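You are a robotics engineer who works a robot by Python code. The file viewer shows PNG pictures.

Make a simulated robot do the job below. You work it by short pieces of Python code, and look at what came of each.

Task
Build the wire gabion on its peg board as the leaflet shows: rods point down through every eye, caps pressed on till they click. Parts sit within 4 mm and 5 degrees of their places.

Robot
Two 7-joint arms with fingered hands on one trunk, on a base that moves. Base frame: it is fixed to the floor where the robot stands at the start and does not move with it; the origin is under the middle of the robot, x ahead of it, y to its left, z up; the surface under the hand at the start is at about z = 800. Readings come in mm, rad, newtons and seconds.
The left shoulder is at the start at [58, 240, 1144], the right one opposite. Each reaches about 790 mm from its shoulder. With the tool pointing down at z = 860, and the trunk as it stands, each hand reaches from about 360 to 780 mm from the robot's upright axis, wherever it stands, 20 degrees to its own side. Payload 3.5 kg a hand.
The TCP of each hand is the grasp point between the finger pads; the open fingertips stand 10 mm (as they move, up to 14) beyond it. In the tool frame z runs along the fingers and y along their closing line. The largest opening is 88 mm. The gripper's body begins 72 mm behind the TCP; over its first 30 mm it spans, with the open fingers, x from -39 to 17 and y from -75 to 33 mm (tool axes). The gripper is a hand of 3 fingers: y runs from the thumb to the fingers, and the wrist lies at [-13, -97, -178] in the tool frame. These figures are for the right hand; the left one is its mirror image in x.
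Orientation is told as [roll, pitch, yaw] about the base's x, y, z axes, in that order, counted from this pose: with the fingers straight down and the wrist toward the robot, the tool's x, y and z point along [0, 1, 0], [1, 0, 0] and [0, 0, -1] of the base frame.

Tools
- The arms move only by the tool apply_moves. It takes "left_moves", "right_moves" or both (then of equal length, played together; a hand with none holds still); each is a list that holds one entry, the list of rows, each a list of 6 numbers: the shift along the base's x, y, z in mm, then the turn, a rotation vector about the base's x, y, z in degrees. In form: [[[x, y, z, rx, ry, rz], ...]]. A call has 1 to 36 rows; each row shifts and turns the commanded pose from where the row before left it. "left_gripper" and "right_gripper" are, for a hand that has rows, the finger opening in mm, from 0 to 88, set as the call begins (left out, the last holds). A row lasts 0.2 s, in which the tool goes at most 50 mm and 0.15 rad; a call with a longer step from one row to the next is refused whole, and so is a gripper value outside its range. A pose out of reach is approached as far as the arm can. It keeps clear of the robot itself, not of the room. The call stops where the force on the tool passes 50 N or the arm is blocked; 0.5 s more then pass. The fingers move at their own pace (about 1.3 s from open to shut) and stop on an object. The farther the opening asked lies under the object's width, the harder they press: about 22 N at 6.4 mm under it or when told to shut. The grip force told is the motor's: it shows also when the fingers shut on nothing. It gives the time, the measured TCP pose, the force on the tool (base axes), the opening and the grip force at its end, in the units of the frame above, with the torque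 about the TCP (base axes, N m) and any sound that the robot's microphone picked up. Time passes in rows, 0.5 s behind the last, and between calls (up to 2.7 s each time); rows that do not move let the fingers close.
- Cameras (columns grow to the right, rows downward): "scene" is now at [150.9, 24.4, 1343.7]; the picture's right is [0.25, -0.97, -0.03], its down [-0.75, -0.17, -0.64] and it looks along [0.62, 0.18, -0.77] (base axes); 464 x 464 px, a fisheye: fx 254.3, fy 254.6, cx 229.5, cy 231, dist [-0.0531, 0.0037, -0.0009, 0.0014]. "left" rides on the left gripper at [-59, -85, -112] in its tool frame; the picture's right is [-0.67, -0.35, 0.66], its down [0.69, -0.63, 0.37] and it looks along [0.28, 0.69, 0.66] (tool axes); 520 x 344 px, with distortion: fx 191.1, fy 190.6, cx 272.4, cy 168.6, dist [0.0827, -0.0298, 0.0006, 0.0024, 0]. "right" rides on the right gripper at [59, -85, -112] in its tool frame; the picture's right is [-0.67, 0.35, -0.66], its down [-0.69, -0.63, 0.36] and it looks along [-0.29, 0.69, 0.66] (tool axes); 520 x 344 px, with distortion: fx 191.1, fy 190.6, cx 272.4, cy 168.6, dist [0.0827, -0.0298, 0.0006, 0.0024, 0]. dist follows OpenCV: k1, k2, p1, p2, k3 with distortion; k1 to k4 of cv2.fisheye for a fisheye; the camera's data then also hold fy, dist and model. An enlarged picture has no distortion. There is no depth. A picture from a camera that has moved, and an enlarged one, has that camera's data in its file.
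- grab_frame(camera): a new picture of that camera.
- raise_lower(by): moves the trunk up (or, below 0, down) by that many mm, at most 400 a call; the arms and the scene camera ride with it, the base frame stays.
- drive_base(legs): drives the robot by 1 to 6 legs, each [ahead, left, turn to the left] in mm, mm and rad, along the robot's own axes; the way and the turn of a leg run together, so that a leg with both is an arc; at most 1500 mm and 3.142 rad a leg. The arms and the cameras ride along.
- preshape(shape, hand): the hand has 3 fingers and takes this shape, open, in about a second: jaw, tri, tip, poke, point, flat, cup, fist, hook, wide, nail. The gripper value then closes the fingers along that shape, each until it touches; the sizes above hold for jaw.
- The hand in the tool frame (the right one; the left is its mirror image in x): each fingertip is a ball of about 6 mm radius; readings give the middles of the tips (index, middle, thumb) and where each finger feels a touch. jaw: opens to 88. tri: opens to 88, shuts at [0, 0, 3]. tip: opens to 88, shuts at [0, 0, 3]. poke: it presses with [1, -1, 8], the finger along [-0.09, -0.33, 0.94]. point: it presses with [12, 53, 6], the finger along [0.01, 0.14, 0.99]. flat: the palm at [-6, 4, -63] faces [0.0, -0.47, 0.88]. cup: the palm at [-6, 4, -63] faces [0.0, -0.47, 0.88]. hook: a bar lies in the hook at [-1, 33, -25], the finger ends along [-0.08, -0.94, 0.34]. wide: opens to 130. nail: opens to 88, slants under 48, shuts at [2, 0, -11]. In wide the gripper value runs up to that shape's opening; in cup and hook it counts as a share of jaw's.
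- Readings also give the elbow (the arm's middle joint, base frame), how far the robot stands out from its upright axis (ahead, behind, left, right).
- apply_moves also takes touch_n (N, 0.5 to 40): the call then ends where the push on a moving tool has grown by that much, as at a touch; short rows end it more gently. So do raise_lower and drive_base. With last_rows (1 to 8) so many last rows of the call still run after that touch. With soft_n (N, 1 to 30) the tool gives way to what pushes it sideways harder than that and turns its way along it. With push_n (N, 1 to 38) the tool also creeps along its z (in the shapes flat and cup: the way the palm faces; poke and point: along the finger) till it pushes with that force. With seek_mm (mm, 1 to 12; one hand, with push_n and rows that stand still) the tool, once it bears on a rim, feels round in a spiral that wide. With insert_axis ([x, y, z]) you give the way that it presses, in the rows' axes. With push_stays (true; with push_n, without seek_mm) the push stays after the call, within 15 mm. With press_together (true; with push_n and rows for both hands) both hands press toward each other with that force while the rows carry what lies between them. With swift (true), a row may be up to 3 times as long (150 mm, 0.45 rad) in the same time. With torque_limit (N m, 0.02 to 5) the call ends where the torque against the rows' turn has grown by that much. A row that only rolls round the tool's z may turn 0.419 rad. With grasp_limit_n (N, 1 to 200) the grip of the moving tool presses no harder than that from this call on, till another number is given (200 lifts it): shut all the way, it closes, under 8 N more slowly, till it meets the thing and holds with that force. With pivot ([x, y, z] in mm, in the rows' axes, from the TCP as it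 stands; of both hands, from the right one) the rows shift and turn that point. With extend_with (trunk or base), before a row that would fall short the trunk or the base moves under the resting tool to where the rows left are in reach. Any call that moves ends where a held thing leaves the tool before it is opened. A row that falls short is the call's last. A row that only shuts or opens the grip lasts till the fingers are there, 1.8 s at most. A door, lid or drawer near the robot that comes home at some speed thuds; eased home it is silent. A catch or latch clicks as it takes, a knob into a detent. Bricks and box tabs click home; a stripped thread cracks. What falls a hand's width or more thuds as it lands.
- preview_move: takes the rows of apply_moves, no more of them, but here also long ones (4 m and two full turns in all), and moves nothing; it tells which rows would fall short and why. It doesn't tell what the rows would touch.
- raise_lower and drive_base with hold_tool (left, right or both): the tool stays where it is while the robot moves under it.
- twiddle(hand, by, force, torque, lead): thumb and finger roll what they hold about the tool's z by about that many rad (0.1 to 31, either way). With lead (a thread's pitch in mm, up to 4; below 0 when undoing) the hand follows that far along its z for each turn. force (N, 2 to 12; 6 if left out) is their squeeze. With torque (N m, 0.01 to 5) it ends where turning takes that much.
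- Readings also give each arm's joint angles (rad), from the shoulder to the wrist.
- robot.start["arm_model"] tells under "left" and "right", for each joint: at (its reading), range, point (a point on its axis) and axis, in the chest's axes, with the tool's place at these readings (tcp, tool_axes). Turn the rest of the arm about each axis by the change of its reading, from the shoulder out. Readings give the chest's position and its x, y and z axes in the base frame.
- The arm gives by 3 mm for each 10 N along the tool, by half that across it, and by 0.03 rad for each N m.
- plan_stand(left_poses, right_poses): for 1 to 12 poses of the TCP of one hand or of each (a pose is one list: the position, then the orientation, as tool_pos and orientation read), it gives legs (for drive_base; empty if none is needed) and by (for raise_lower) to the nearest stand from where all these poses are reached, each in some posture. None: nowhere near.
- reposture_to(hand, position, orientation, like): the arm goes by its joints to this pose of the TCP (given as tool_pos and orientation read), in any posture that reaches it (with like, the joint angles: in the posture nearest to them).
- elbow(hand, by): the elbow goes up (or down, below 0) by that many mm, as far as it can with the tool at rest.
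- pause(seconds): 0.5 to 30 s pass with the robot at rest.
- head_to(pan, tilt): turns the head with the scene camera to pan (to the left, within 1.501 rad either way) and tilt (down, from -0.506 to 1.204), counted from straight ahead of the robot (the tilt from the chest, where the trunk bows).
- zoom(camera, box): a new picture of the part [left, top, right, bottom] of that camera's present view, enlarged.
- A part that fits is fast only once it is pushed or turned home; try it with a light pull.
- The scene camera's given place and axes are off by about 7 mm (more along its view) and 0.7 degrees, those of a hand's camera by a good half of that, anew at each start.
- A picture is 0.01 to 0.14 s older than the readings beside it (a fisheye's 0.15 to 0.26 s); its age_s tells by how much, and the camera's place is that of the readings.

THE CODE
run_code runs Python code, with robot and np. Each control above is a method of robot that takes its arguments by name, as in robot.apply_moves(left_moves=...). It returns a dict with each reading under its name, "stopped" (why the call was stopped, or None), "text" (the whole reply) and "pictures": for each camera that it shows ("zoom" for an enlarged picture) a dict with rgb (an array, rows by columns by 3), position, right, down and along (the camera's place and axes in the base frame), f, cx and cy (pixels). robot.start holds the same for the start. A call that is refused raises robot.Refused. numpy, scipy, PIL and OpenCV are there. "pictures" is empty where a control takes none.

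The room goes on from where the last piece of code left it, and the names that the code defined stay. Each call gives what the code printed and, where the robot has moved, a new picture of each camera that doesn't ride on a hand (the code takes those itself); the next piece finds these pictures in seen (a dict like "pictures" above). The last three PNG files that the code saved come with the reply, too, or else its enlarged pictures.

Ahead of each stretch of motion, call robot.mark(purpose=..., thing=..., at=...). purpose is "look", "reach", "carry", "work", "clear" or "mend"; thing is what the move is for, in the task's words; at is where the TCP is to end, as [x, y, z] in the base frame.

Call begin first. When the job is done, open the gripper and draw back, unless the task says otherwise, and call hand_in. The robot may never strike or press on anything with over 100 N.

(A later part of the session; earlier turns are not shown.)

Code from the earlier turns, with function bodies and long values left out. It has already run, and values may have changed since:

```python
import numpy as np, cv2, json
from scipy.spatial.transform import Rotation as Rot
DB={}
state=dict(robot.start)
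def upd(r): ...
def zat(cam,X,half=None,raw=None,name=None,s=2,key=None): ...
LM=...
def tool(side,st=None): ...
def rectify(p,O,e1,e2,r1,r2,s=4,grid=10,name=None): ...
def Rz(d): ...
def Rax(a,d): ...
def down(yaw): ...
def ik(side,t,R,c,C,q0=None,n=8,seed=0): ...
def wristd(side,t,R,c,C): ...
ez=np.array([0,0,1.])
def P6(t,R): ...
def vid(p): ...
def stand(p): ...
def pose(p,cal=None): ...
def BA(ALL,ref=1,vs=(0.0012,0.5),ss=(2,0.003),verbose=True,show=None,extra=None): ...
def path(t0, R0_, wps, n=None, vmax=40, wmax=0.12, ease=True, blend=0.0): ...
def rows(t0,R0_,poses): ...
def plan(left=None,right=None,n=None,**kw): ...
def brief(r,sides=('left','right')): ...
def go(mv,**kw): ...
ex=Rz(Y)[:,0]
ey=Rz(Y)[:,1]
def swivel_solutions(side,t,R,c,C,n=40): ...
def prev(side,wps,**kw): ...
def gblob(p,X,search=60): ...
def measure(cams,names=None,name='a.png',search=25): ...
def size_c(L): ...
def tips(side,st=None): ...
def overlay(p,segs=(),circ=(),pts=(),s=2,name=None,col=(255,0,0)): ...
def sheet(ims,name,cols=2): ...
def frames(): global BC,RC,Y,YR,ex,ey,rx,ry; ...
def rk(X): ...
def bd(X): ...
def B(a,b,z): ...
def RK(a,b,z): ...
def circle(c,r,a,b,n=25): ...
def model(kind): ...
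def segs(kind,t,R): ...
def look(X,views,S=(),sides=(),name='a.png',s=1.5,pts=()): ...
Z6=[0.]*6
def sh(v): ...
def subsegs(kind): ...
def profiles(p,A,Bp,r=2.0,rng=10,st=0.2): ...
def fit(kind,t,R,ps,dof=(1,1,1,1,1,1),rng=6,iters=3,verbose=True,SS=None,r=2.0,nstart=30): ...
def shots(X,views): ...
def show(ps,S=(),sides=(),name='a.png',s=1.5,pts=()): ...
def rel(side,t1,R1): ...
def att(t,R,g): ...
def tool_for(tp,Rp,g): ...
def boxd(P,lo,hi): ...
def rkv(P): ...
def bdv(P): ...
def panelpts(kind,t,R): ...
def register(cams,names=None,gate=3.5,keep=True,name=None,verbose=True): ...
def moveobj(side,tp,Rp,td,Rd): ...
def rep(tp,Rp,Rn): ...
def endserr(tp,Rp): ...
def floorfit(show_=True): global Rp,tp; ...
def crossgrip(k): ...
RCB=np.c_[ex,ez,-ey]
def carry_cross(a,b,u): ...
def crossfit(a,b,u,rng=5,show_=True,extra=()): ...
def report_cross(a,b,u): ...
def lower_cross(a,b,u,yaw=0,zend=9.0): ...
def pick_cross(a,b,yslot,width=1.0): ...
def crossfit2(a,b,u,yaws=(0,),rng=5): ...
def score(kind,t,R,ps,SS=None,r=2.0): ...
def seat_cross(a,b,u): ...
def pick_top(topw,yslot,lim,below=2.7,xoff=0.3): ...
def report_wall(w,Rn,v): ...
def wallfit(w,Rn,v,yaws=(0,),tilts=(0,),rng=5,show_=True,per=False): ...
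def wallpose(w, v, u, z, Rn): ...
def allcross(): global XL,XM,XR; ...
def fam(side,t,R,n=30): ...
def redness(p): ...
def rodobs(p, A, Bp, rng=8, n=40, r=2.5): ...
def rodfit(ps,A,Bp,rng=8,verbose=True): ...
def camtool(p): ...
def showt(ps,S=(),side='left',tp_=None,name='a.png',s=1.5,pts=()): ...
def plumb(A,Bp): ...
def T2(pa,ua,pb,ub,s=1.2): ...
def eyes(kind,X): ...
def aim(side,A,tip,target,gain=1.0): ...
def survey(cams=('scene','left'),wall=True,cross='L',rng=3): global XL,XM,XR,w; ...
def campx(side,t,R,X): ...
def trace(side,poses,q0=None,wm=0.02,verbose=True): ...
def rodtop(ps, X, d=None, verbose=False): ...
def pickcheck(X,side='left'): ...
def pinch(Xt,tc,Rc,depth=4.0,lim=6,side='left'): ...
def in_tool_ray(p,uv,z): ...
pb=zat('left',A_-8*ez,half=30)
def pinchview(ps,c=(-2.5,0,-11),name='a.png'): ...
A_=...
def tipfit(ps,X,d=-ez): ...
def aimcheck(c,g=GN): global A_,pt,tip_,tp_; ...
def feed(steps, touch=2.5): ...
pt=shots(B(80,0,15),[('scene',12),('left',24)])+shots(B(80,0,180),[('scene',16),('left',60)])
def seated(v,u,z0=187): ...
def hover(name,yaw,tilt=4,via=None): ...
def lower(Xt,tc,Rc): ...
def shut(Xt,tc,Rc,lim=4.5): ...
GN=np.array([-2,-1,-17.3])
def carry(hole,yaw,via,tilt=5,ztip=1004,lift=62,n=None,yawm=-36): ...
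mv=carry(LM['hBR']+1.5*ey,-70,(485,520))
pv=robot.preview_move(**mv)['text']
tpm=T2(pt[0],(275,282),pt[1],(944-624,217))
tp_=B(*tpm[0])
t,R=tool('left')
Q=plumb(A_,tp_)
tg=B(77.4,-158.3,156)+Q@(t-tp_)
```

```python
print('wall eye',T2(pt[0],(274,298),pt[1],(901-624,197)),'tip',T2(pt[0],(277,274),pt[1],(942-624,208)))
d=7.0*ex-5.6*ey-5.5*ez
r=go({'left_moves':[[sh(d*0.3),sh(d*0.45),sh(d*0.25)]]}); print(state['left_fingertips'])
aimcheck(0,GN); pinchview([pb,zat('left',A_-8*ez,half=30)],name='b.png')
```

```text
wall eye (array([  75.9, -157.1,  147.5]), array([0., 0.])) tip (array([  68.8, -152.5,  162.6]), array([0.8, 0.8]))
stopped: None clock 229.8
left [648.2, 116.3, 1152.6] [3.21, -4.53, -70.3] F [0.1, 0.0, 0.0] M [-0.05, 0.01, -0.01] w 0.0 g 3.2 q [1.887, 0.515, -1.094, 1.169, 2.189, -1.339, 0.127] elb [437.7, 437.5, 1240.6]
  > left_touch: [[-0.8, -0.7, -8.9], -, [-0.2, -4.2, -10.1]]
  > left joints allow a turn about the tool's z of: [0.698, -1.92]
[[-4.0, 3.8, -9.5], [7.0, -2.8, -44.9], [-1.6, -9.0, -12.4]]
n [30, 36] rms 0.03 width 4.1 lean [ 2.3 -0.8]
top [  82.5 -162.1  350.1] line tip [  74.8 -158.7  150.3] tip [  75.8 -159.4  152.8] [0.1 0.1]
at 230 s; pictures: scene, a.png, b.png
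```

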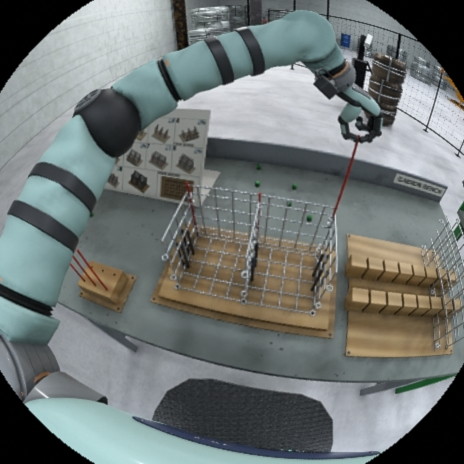

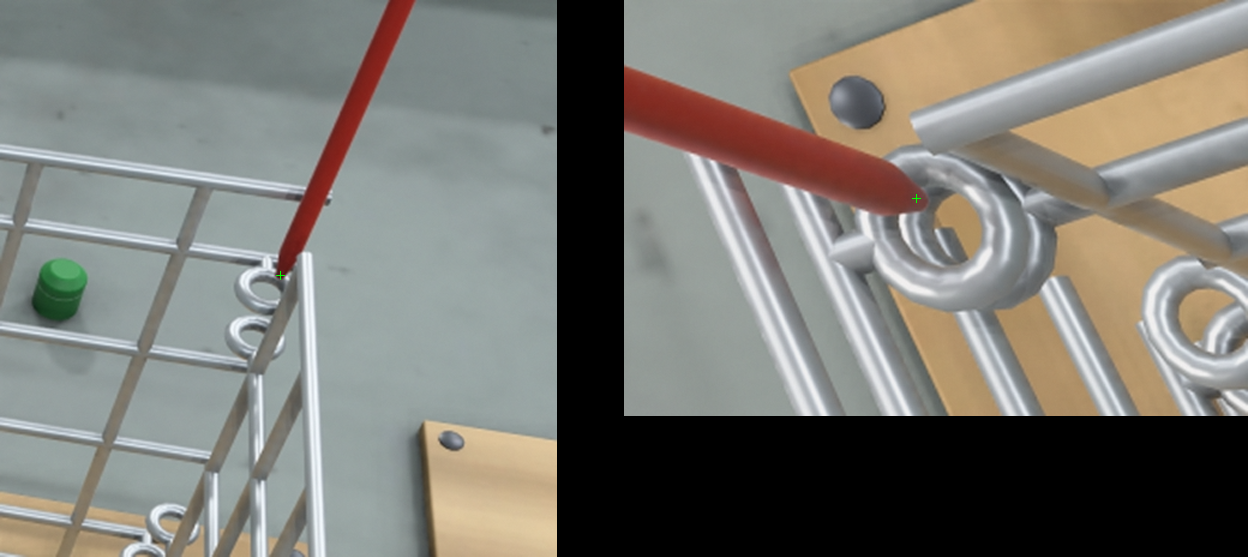

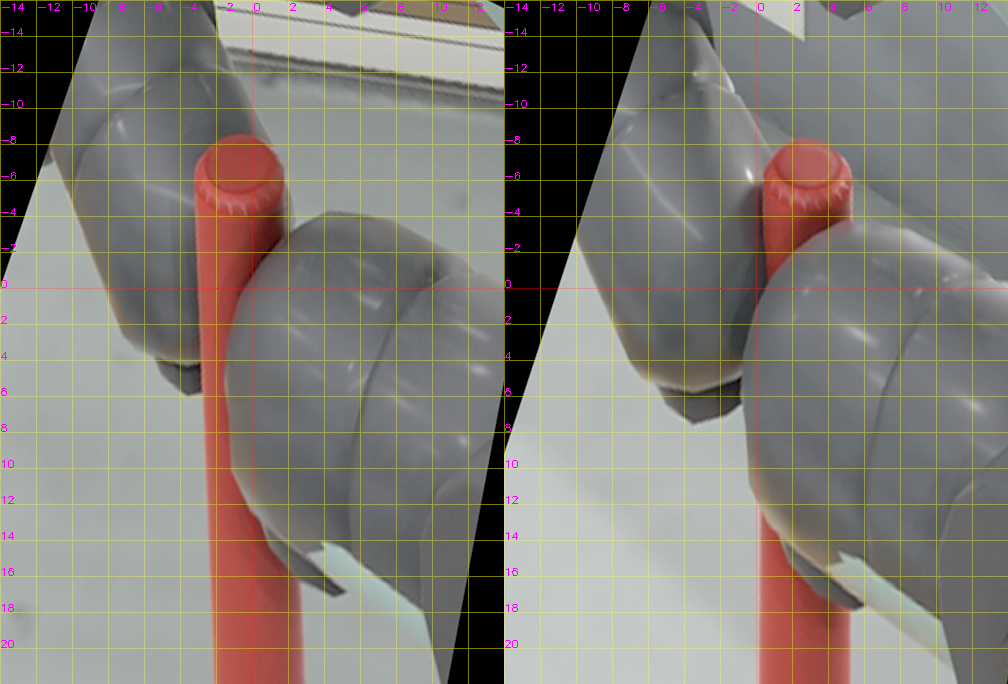

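```python
print('wall eye',T2(pt[0],(264,286),pt[1],(942-624,226)),'cross eye',T2(pt[0],(254,338),pt[1],(973-624,232)))
robot.mark(purpose='work',thing='third back rod through the right eyes',at=[643,121,992])
t,R=tool('left'); piv=R@np.array([-0.5,-2,-10.])
R2=R@Rax([1,0,0],-4.5)@Rax([0,1,0],2.5); rv=np.degrees(Rot.from_matrix(R2@R.T).as_rotvec()); print('tip push',bd(BC+R2@R.T@(-190*ez)+190*ez))
rws=[sh(0.4*ex+1.0*ey-2*ez),sh(-4*ez),sh(-4*ez)]+[[*map(float,(-7*ex+4.4*ey-9*ez)/3),*map(float,rv/3)]]*3
r=go({'left_moves':[rws]},touch_n=2,pivot=[float(x) for x in piv]); print(state['left_fingertips'])
aimcheck(0,GN); pinchview([pb,zat('left',A_-8*ez,half=30)],name='b.png')
```

```text
wall eye (array([  76.1, -157.2,  148.3]), array([0.3, 0.3])) cross eye (array([  79.3, -160.8,  126.3]), array([0., 0.]))
tip push [ 11.8 -12.3   0.8]
stopped: None clock 231.9
left [641.4, 120.9, 1134.7] [5.67, -8.71, -70.53] F [0.2, 0.6, -1.1] M [-0.03, 0.01, 0.01] w 0.0 g 3.3 q [1.805, 0.588, -1.087, 1.353, 2.046, -1.19, 0.15] elb [438.0, 467.3, 1224.2]
  > left_touch: [[-0.4, -0.1, -8.8], -, [-0.7, -4.9, -8.1]]
  > left joints allow a turn about the tool's z of: [0.873, -2.094]
[[-4.0, 3.8, -9.5], [7.0, -2.8, -44.9], [-1.6, -9.0, -12.4]]
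n [27, 32] rms 0.03 width 4.1 lean [-0.2  0.8]
top [  74.  -155.6  331.8] line tip [  74.4 -158.5  131.9] tip [  78.8 -160.8  129.8] [1.1 1.1]
at 232 s; pictures: scene, a.png, b.png
```

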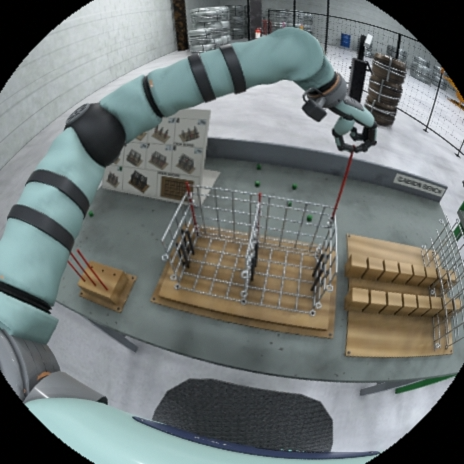

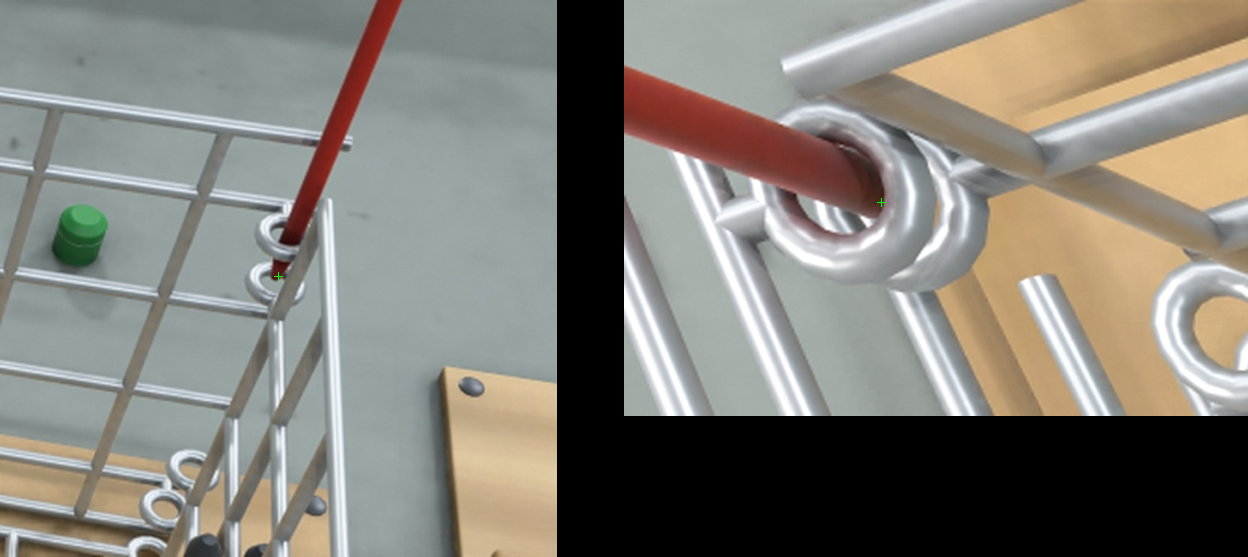

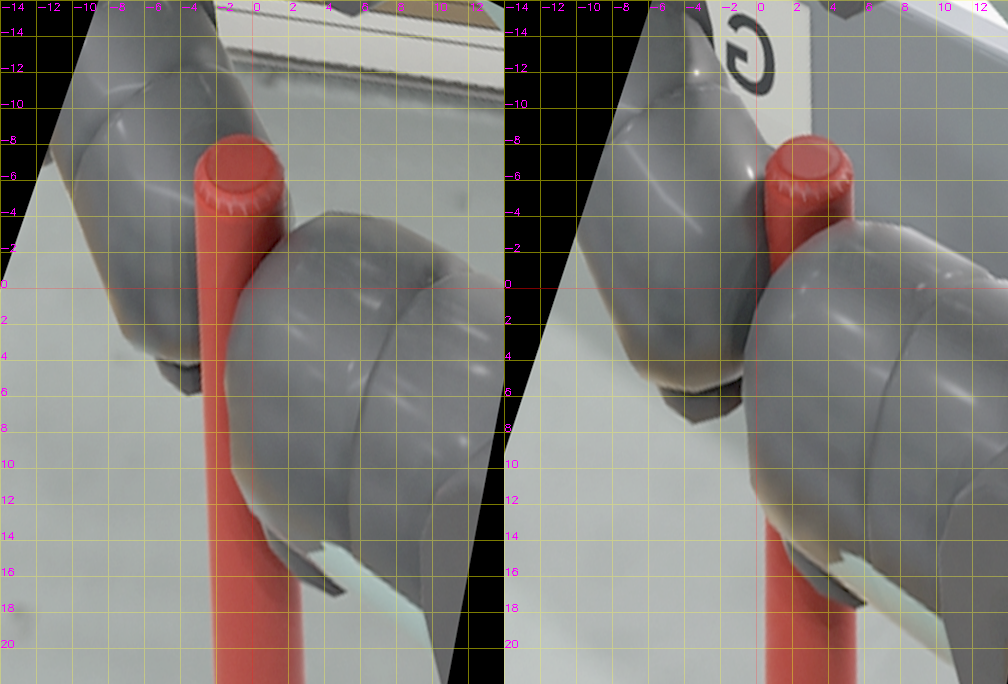

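```python
t,R=tool('left'); gp=np.array([-0.5,-2,-10.]); P0=t+R@gp; E1=B(76.1,-157.2,147.5); dirn=0.66*ex-0.75*ey; axs=np.cross(-ez,dirn); axs/=np.linalg.norm(axs)
Lh=np.linalg.norm(P0-E1); print(bd(P0),Lh)
def slant(ang,hand,L,E=E1,R_=R):
    d=Rax(axs,ang)@(-ez); Rn=Rax(axs,hand)@R_; return E-d*L-Rn@gp,Rn
print(Rax(axs,12)@(-ez)@np.c_[ex,ey])
mv=plan(left=[slant(6,4.5,Lh),slant(12,9,Lh)],n=5); pv=robot.preview_move(**mv)['text']; print(pv)
if pv.startswith('every'):
    r=go(mv); print(state['left_fingertips'])
    register(['scene','left'],verbose=False); pt=shots(B(78,-159,135),[('scene',10),('left',22)]); show(pt,[],s=1.5)
```

```text
[  77.5 -157.1  324.7] 177.15723919246892
[ 0.1 -0.2]
every row is in reach
left fingertips at the last pose, as now bent (base frame): [[609.0, 141.0, 1141.0], [608.0, 159.0, 1174.0], [607.0, 154.0, 1139.0]]
stopped: None clock 233.2
left [613.7, 144.3, 1129.8] [9.91, -16.84, -71.51] F [0.2, -0.1, 0.9] M [0.01, 0.02, 0.01] w 0.0 g 3.5 q [1.689, 0.763, -1.047, 1.677, 1.834, -0.998, 0.227] elb [421.3, 523.3, 1206.3]
  > left_touch: [[-1.4, 0.3, -10.1], -, [-0.9, -5.6, -8.4]]
  > left joints allow a turn about the tool's z of: [1.571, -2.618]
[[-2.5, 3.9, -10.0], [7.0, -2.8, -44.9], [-2.7, -9.6, -12.2]]
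at 233 s; pictures: scene, a.png
```

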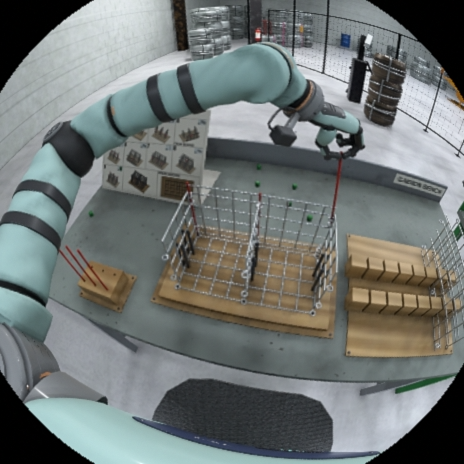

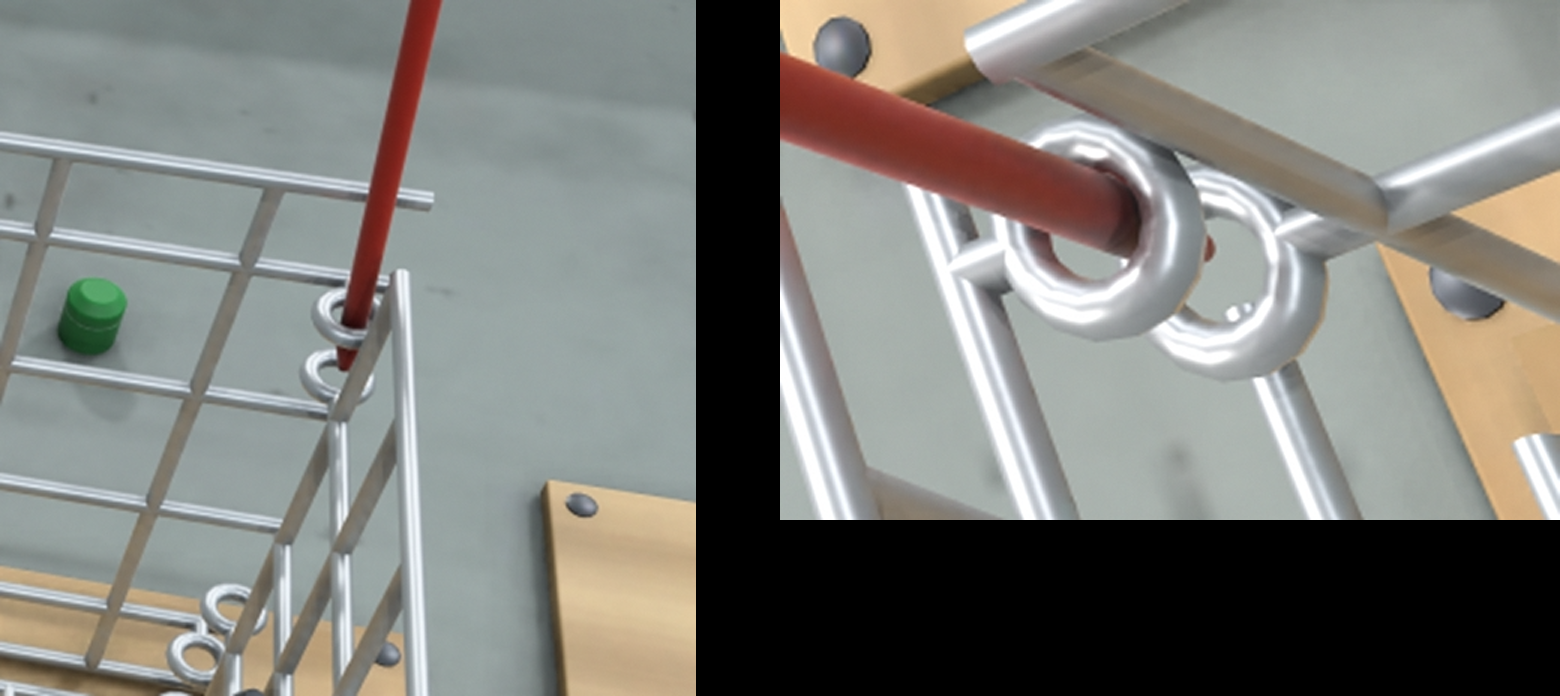

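```python
Rn_=down(-70)@Rax([1,0,0],-5)
p1=slant(11.5,9,Lh-6); p2=slant(11,8.5,Lh-14)
r=go(plan(left=[p1,p2],n=5,ease=False),touch_n=2)
if not r['stopped']:
    zt=bd(P0)[2]-20
    p3=(B(79.8,-159.2,zt)-Rn_@gp,Rn_); p4=(B(79.8,-159.2,zt-56)-Rn_@gp,Rn_)
    t,R=tool('left'); poses=path(t,R,[p3],n=5)+path(*p3,[p4],n=4)
    r=go({'left_moves':[rows(t,R,poses)]}); print(state['left_fingertips'])
aimcheck(0,GN); pinchview([pb,zat('left',A_-8*ez,half=30)],name='b.png')
```

```text
stopped: None clock 234.7
left [619.7, 142.9, 1120.0] [9.8, -16.21, -71.22] F [-0.6, 0.0, -1.3] M [0.0, 0.01, -0.03] w 0.0 g 3.4 q [1.7, 0.752, -1.08, 1.656, 1.833, -0.976, 0.216] elb [423.3, 522.5, 1208.4]
  > left_touch: [[-0.3, 0.0, -7.9], -, [0.2, -5.1, -8.9]]
  > left joints allow a turn about the tool's z of: [1.745, -2.443]
stopped: stopped in row 9 (left hand): the held thing left the tool; the commanded pose is now the measured one clock 236.9
left [642.8, 116.5, 1077.6] [0.06, -5.1, -70.24] F [-0.6, -0.1, 0.4] M [-0.03, 0.05, 0.0] w 0.0 g 3.0 q [1.742, 0.529, -1.131, 1.285, 2.091, -1.199, 0.11] elb [442.0, 459.0, 1196.4]
  > left joints allow a turn about the tool's z of: [0.873, -1.92]
  > stopped in row 9 (left hand): the held thing left the tool; the commanded pose is now the measured one
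[[-3.8, 2.0, -10.5], [7.0, -2.8, -44.9], [-2.0, -7.9, -11.9]]
n [8, 19] rms 0.04 width 4.2 lean [ 6.1 -1.4]
top [  92.8 -162.3  275.2] line tip [  72.  -155.8   76.4] tip [  77.9 -158.7   84.6] [1. 1.]
at 237 s; pictures: scene, a.png, b.png
```

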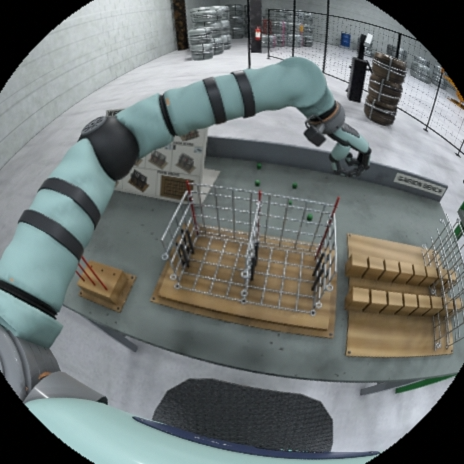

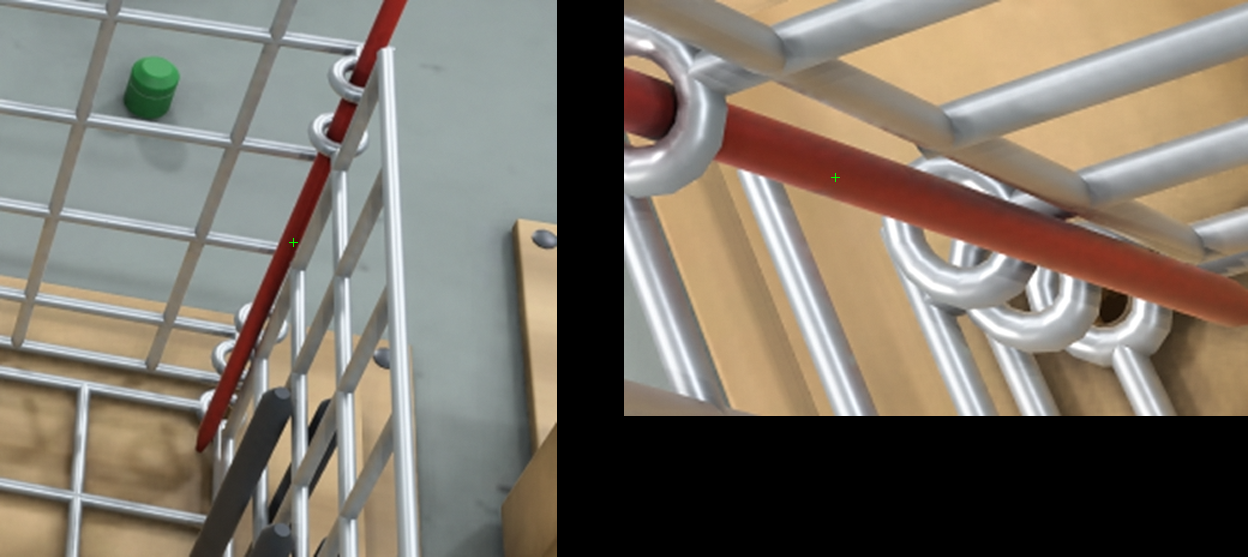

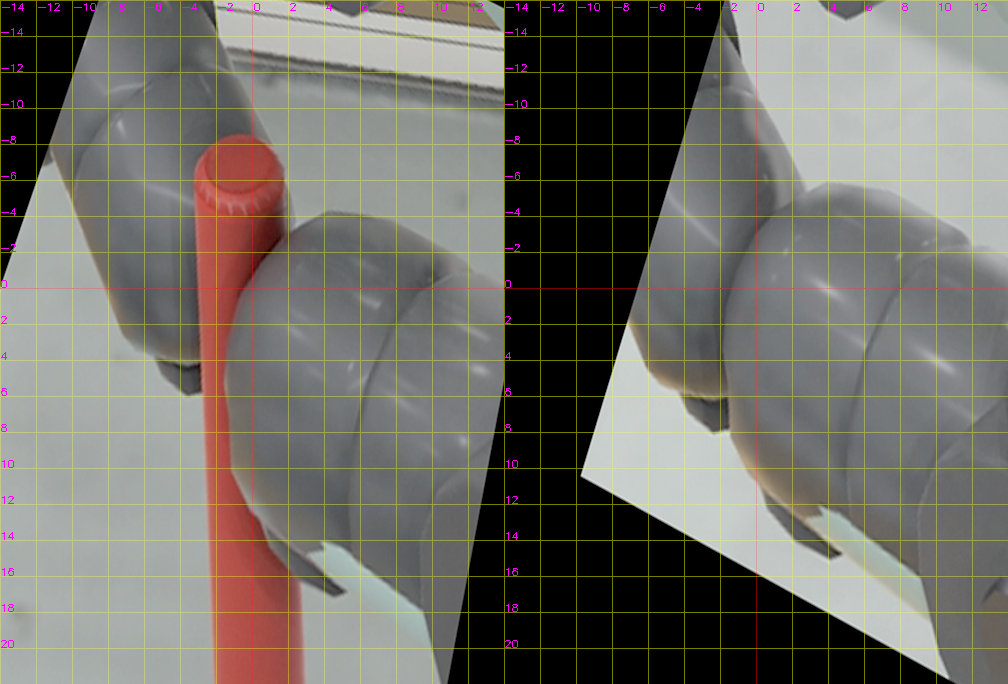

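```python
ps=shots(B(78,-158,110),[('scene',45),('left',80)])
A_,B_=rodfit(ps,B(86,-160,195),B(66,-153,15),rng=8); print(bd(A_),bd(B_)); d_=(B_-A_)/np.linalg.norm(B_-A_)
pt=shots(A_,[('scene',14),('left',36)]); Xt,e=rodtop(pt,A_,d_); print('top',bd(Xt),e)
XR=(B(-0.7,-160.3,6.7),RCB.copy()); survey(cross='R',rng=2)
show(ps+pt,[np.array([A_,B_])],s=1.2,pts=[Xt])
```

```text
n [29, 36] rms 0.07 width 4.1 lean [ 6.1 -1.3]
[  84.9 -160.   195. ] [  66.2 -154.1   15. ]
top [  85.5 -160.3  199.5] [0. 0.]
wall eyes [[1.0, 2.1], [0.1, 2.2], [0.5, 2.1], [-0.3, 2.2], [0.1, 2.1], [-0.8, 2.2]]
R eyes [[-0.6, -0.2], [-0.4, 0.9], [-0.6, 0.3], [-0.4, 1.4]] [ 46.4 126.4  46.  126. ]
at 237 s; pictures: a.png
```

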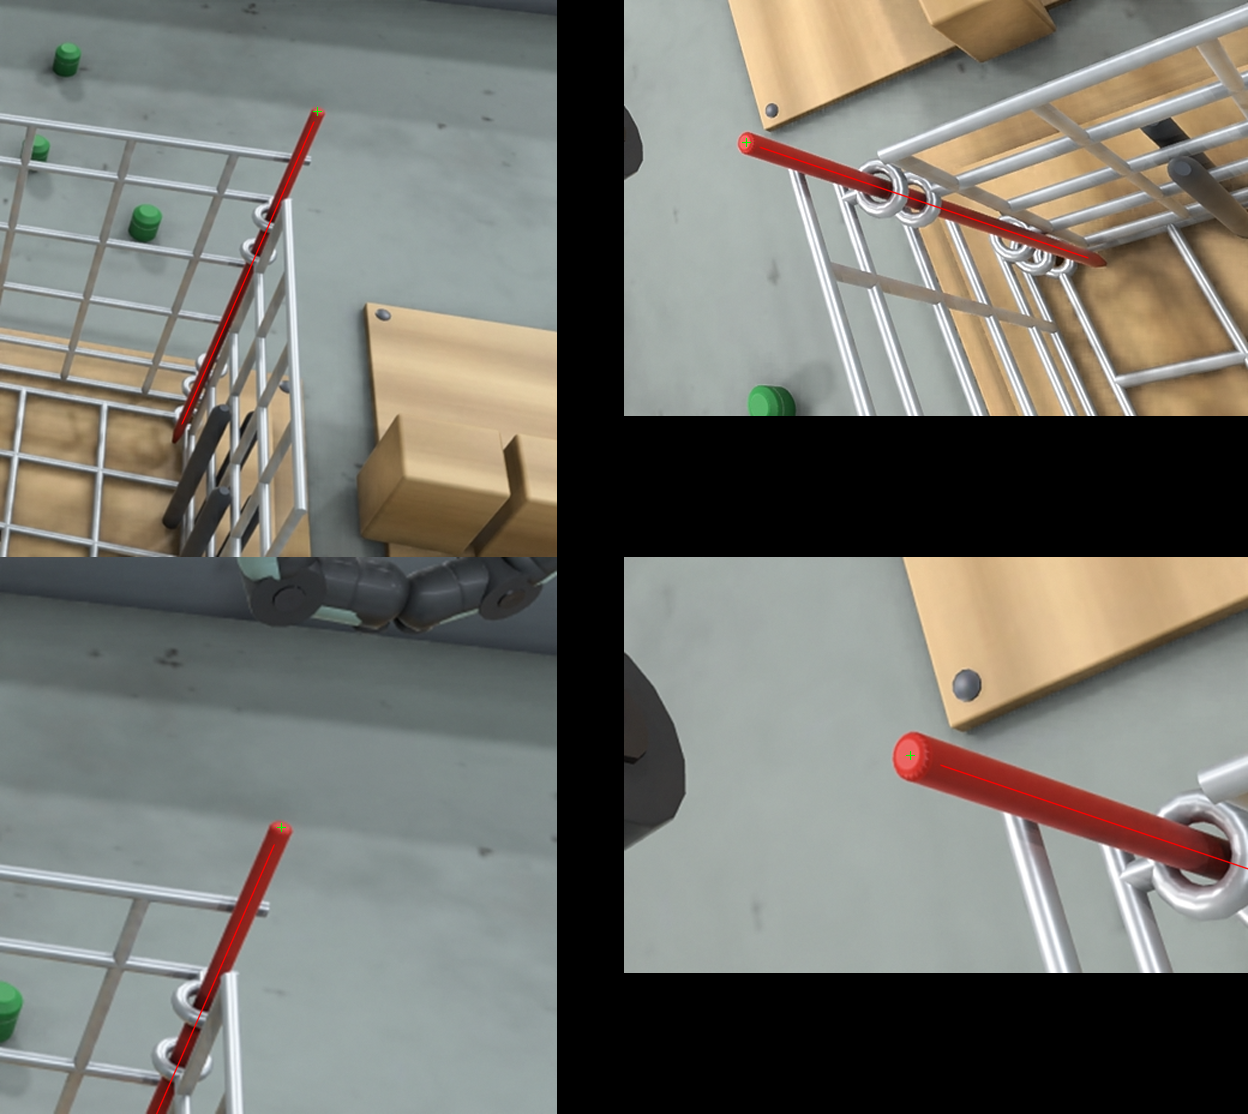

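```python
C_r=Xt+7.5*d_; Rn_=down(-70); GT=np.array([-0.2,-0.8,3.0])
robot.mark(purpose='mend',thing='third back rod',at=[float(x) for x in C_r-Rn_@GT])
r=upd(robot.preshape(shape='tip',hand='left'))
tg=C_r-Rn_@GT
r=go(plan(left=[(tg+18*ez,Rn_),(tg,Rn_)],n=7),left_gripper=14)
def pickcheck2(X,d,side='left'):
    register(['scene',side],verbose=False)
    ps=shots(X+8*d,[('scene',14),(side,40)]); Xt,e=rodtop(ps,X,d); tc,Rc=camtool(ps[1]); t,R=tool(side); Cn=Xt+7.5*d
    print('top',bd(Xt),e,'contact point in tool: by camera',Rc.T@(Cn-tc),'by reading',R.T@(Cn-t),state[side+'_fingertips'])
    showt(ps,[],side,pts=[Xt],s=1.4); return Cn,0.7*tc+0.3*t,R,ps
Cn,tc,Rc,ps=pickcheck2(Xt,d_)
```

```text
stopped: None clock 239.8
left [647.1, 120.7, 1015.7] [-0.17, -0.11, -70.13] F [-0.4, -0.4, -0.3] M [-0.01, -0.03, 0.02] w 17.8 g 2.7 q [1.679, 0.468, -1.183, 1.23, 2.039, -1.204, 0.08] elb [446.1, 445.3, 1172.1]
  > left joints allow a turn about the tool's z of: [0.698, -1.92]
top [  85.9 -160.3  198.9] [0.1 0.1] contact point in tool: by camera [0.8 0.1 3.7] by reading [-0.1 -0.9  4.7] [[-0.5, 9.1, 1.8], [7.8, -3.1, -42.6], [-1.3, -12.4, 1.3]]
at 240 s; pictures: scene, a.png
```

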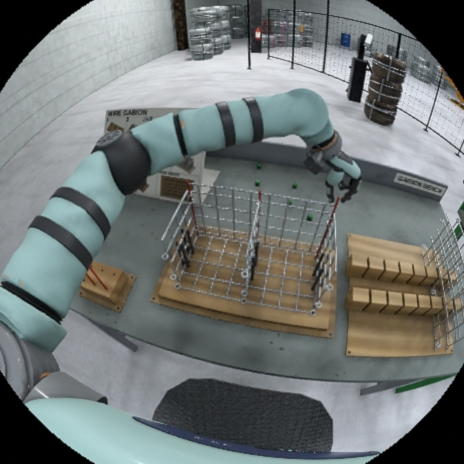

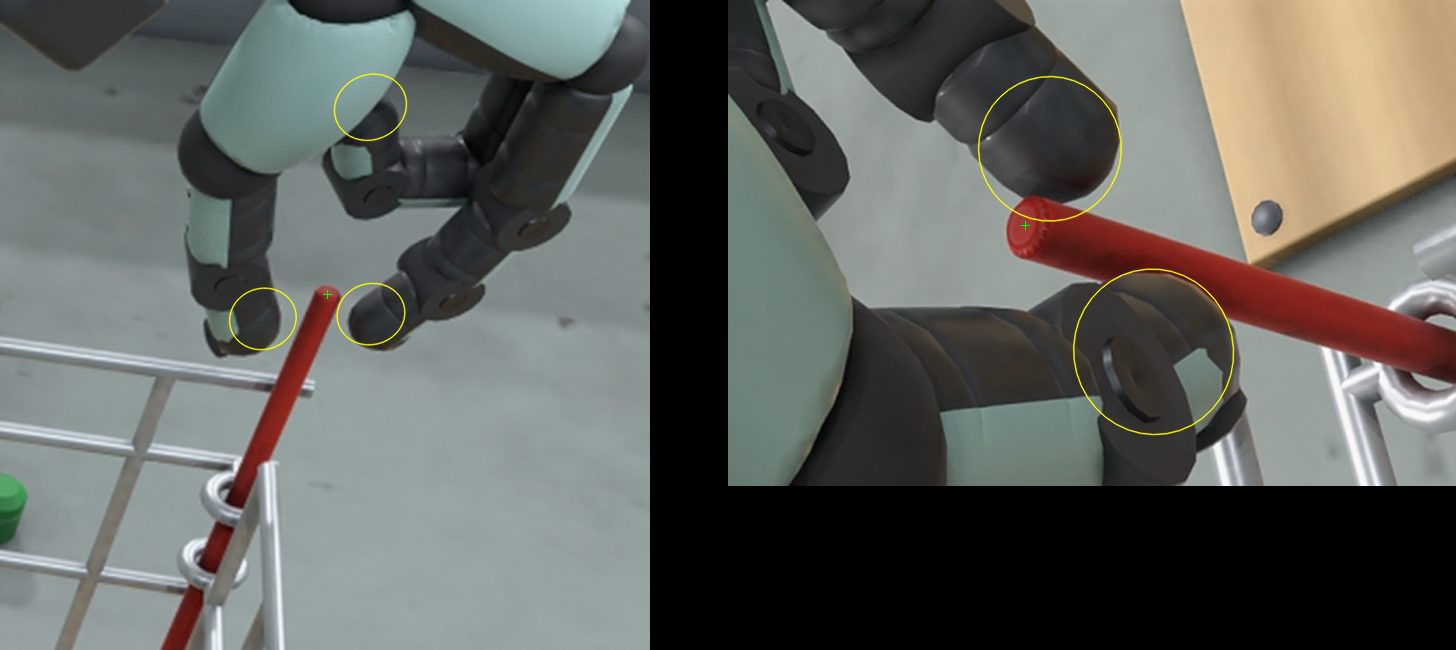

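```python
e=Rc.T@(Cn-tc)-GT; print(e)
r=go({'left_moves':[[sh(Rc@[e[0],0.5*e[1],e[2]]),Z6]]},left_gripper=0,grasp_limit_n=5); print(state['left_fingertips'])
p=zat('left',Cn,half=30)
first=[DB[k] for k in DB if DB[k]['cam']=='left' and abs(DB[k]['state']['clock']-163.5)<0.05 and DB[k]['f']>1300][0]
pinchview([first,p],c=(0,-1.5,3),name='b.png')
```

```text
[0.7 0.6 1. ]
stopped: None clock 240.7
left [647.2, 120.8, 1015.2] [-0.17, -0.11, -70.13] F [-0.2, 0.3, 0.4] M [0.02, -0.03, -0.02] w 0.0 g 4.2 q [1.679, 0.466, -1.183, 1.229, 2.037, -1.204, 0.079] elb [448.1, 443.8, 1169.5]
  > left_touch: [[0.7, 2.0, 4.0], -, [0.3, -2.4, 4.1]]
  > left joints allow a turn about the tool's z of: [0.698, -1.92]
[[-1.3, 6.7, 4.1], [7.8, -2.5, -39.9], [-0.1, -8.1, 2.7]]
at 241 s; pictures: scene, b.png
```

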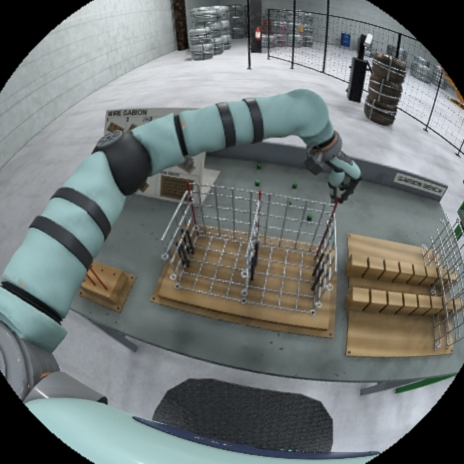

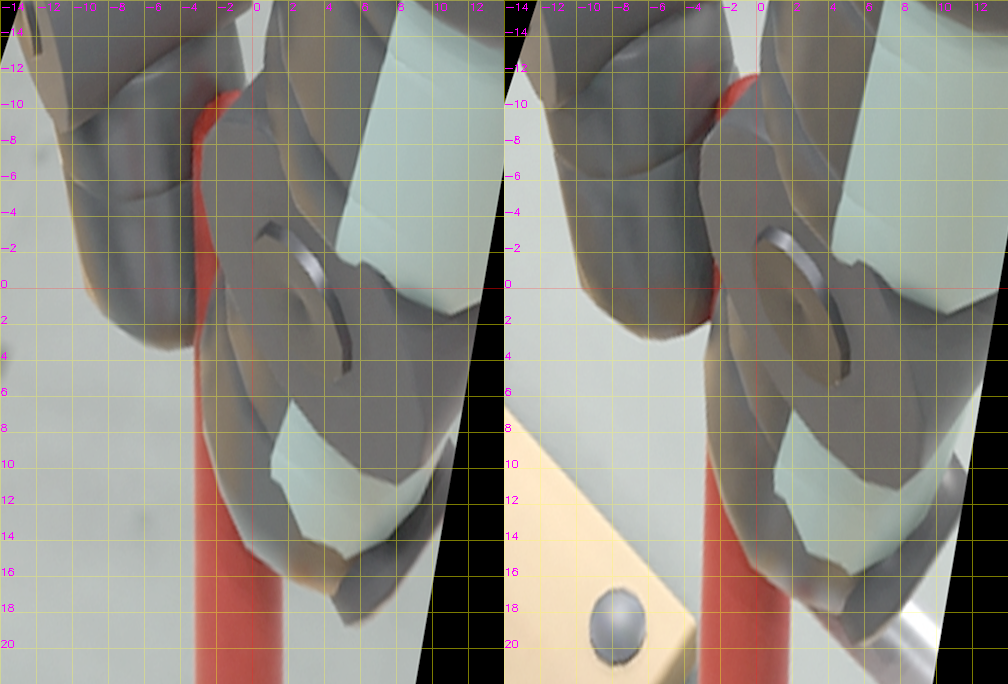

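```python
up=-d_; Pn=Cn+up*50; Pe=B(79.8,-159.0,bd(Cn)[2]+58)
rws=[sh(up*8),sh(up*14),sh(up*16),sh(up*12),sh((Pe-Pn)*[0.4,0.4,0.8]),sh((Pe-Pn)*[0.6,0.6,0.2])]
r=go({'left_moves':[rws]}); print(state['left_fingertips'])
GN=np.array([0,-1,-5.]); aimcheck(0,GN); pinchview([first,zat('left',A_-8*ez,half=30)],c=(0,-1.5,3),name='b.png')
```

```text
stopped: None clock 242.4
left [641.2, 123.0, 1072.9] [-0.11, -0.23, -70.13] F [0.0, -0.2, 0.5] M [0.0, 0.01, 0.02] w 0.0 g 5.3 q [1.77, 0.496, -1.141, 1.227, 2.129, -1.306, 0.138] elb [441.5, 445.1, 1202.1]
  > left joints allow a turn about the tool's z of: [0.698, -1.745]
[[-1.7, 0.4, 1.4], [7.5, -2.6, -47.3], [1.1, -5.3, 1.0]]
n [9, 24] rms 0.04 width 4.0 lean [ 9.  -1.9]
top [  94.9 -161.8  258.4] line tip [  64.6 -152.4   60.9] tip [  56.3 -146.9   86.1] [3.1 3.1]
at 243 s; pictures: scene, a.png, b.png
```

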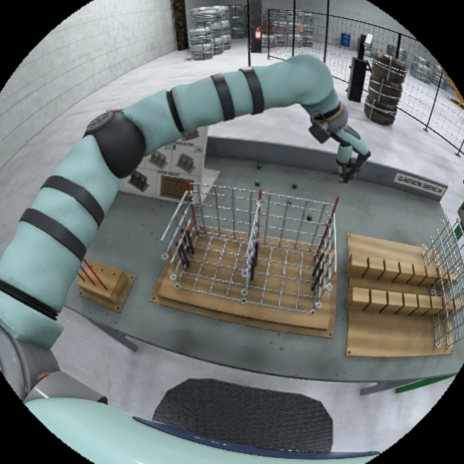

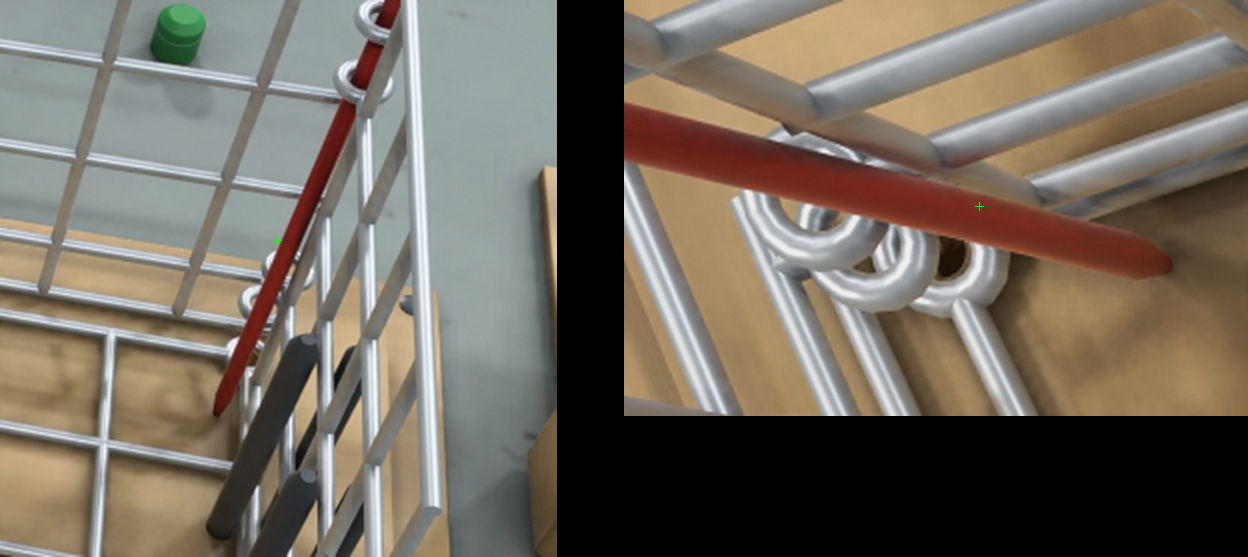

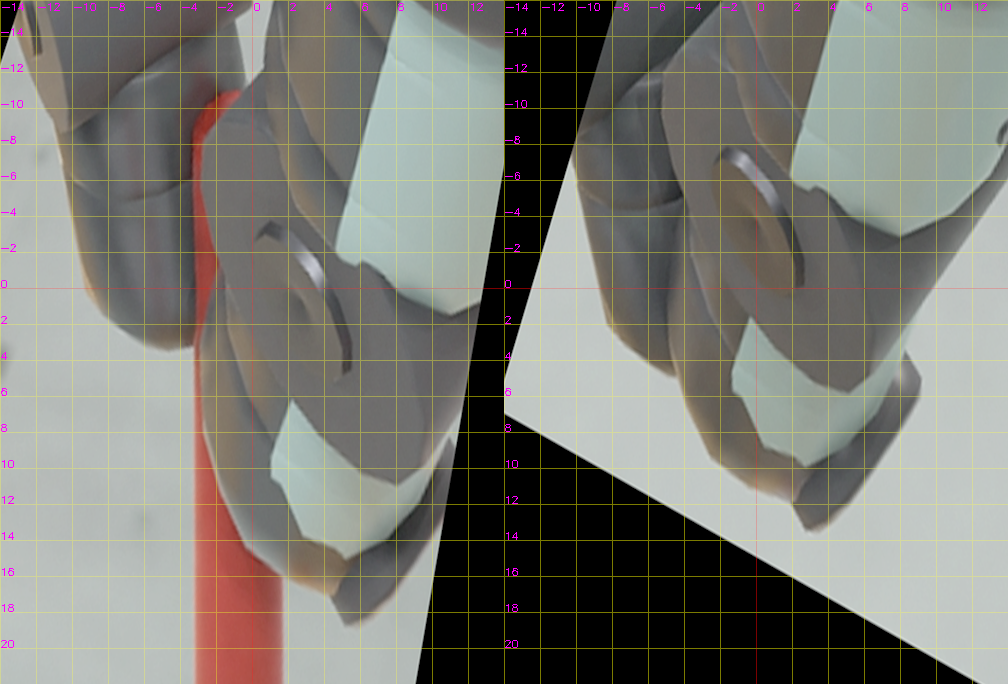

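```python
ps=shots(B(78,-158,110),[('scene',45),('left',80)])
A_,B_=rodfit(ps,B(88,-160,195),B(60,-151,15),rng=8); print(bd(A_),bd(B_)); d_=(B_-A_)/np.linalg.norm(B_-A_)
pt=shots(A_,[('scene',14),('left',36)]); Xt,e=rodtop(pt,A_,d_); print('top',bd(Xt),e)
C_r=Xt+8*d_; GT=np.array([-0.3,-1.0,3.0]); tg=C_r-Rn_@GT
robot.mark(purpose='mend',thing='third back rod',at=[float(x) for x in tg])
r=go(plan(left=[(tg+18*ez,Rn_),(tg,Rn_)],n=5),left_gripper=14)
Cn,tc,Rc,ps=pickcheck2(Xt,d_)
```

```text
n [31, 34] rms 0.06 width 4.1 lean [ 9.1 -2. ]
[  85.8 -159.2  195. ] [  57.9 -150.5   15. ]
top [  89.5 -160.8  198.1] [0.6 0.6]
stopped: None clock 244.3
left [651.7, 118.7, 1011.9] [0.0, 0.17, -70.02] F [-0.1, 0.1, 0.1] M [0.01, 0.02, -0.01] w 12.9 g 0.0 q [1.684, 0.454, -1.192, 1.203, 2.039, -1.199, 0.068] elb [447.6, 441.4, 1170.9]
  > left joints allow a turn about the tool's z of: [0.698, -1.92]
top [  88.9 -160.7  198.6] [0.4 0.4] contact point in tool: by camera [-0.4 -2.6  0.8] by reading [-1.3 -3.3  1.2] [[0.5, 11.5, 3.8], [6.9, -2.8, -39.1], [0.2, -13.0, 1.4]]
at 244 s; pictures: scene, a.png
```

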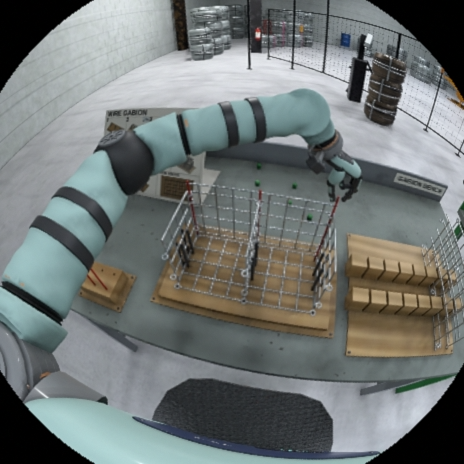

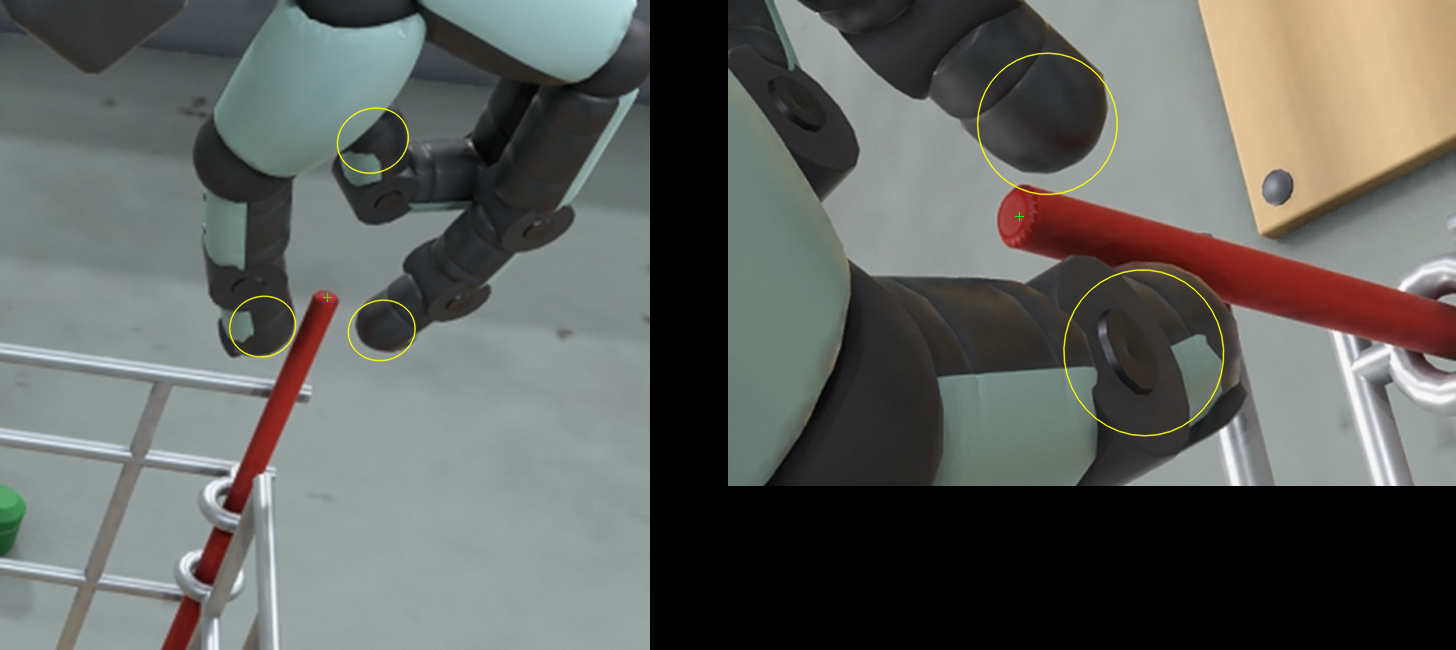

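```python
r=go({'left_moves':[[sh(Rc@[-0.55,-1.6,0]),Z6]]},left_gripper=0,grasp_limit_n=2.5); print(state['left_fingertips'])
p0=zat('left',Cn,half=30); pinchview([first,p0],c=(0,-1.5,3),name='b.png')
```

```text
stopped: None clock 245.1
left [649.0, 120.8, 1011.9] [0.0, 0.17, -69.9] F [0.4, 0.1, 1.4] M [0.03, 0.02, 0.02] w 0.1 g 2.1 q [1.682, 0.461, -1.194, 1.216, 2.037, -1.197, 0.075] elb [445.5, 439.3, 1171.1]
  > left_touch: [[1.7, 0.9, 4.7], -, [3.0, -2.6, 4.0]]
  > left joints allow a turn about the tool's z of: [0.698, -1.92]
[[-1.0, 5.3, 3.8], [6.9, -2.8, -39.1], [-0.5, -7.7, 3.3]]
at 245 s; pictures: scene, b.png
```

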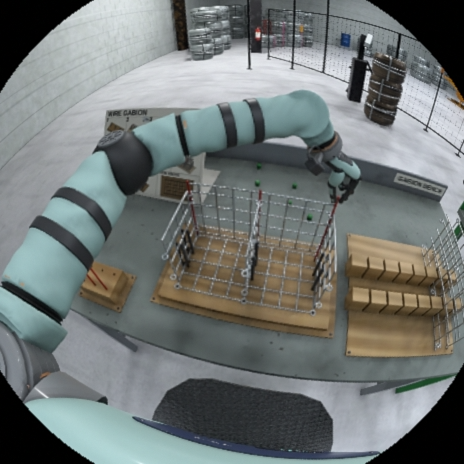

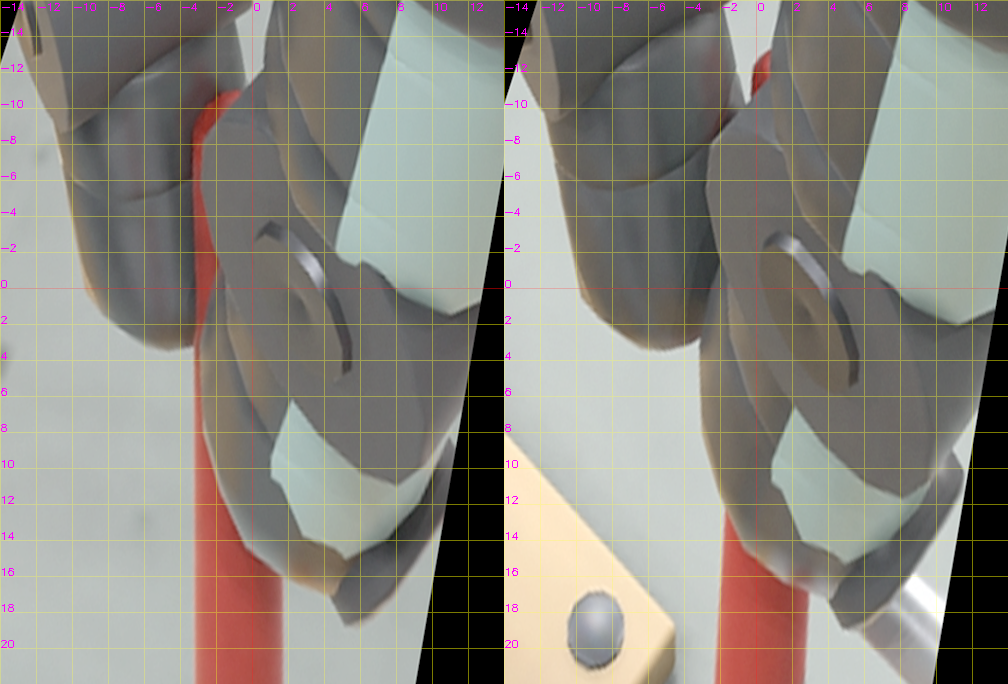

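```python
r=go({'left_moves':[[Z6,sh(Rc@[1.4,0,0]),sh(Rc@[1.3,0,0]),Z6]]},left_gripper=7)
Cn,tc,Rc,ps=pickcheck2(Xt,d_)
```

```text
stopped: None clock 246.6
left [654.2, 121.0, 1012.4] [0.0, 0.17, -70.02] F [-0.1, 0.1, 0.3] M [0.0, 0.02, 0.0] w 5.3 g 0.1 q [1.681, 0.456, -1.189, 1.197, 2.044, -1.203, 0.059] elb [446.9, 440.4, 1168.8]
  > left joints allow a turn about the tool's z of: [0.698, -1.92]
top [  92.3 -160.9  196.4] [0. 0.] contact point in tool: by camera [0.2 0.9 3.1] by reading [-1.3 -0.9  3.9] [[-0.7, 10.3, 4.0], [6.9, -2.8, -39.1], [-0.5, -11.2, 2.4]]
at 247 s; pictures: scene, a.png
```

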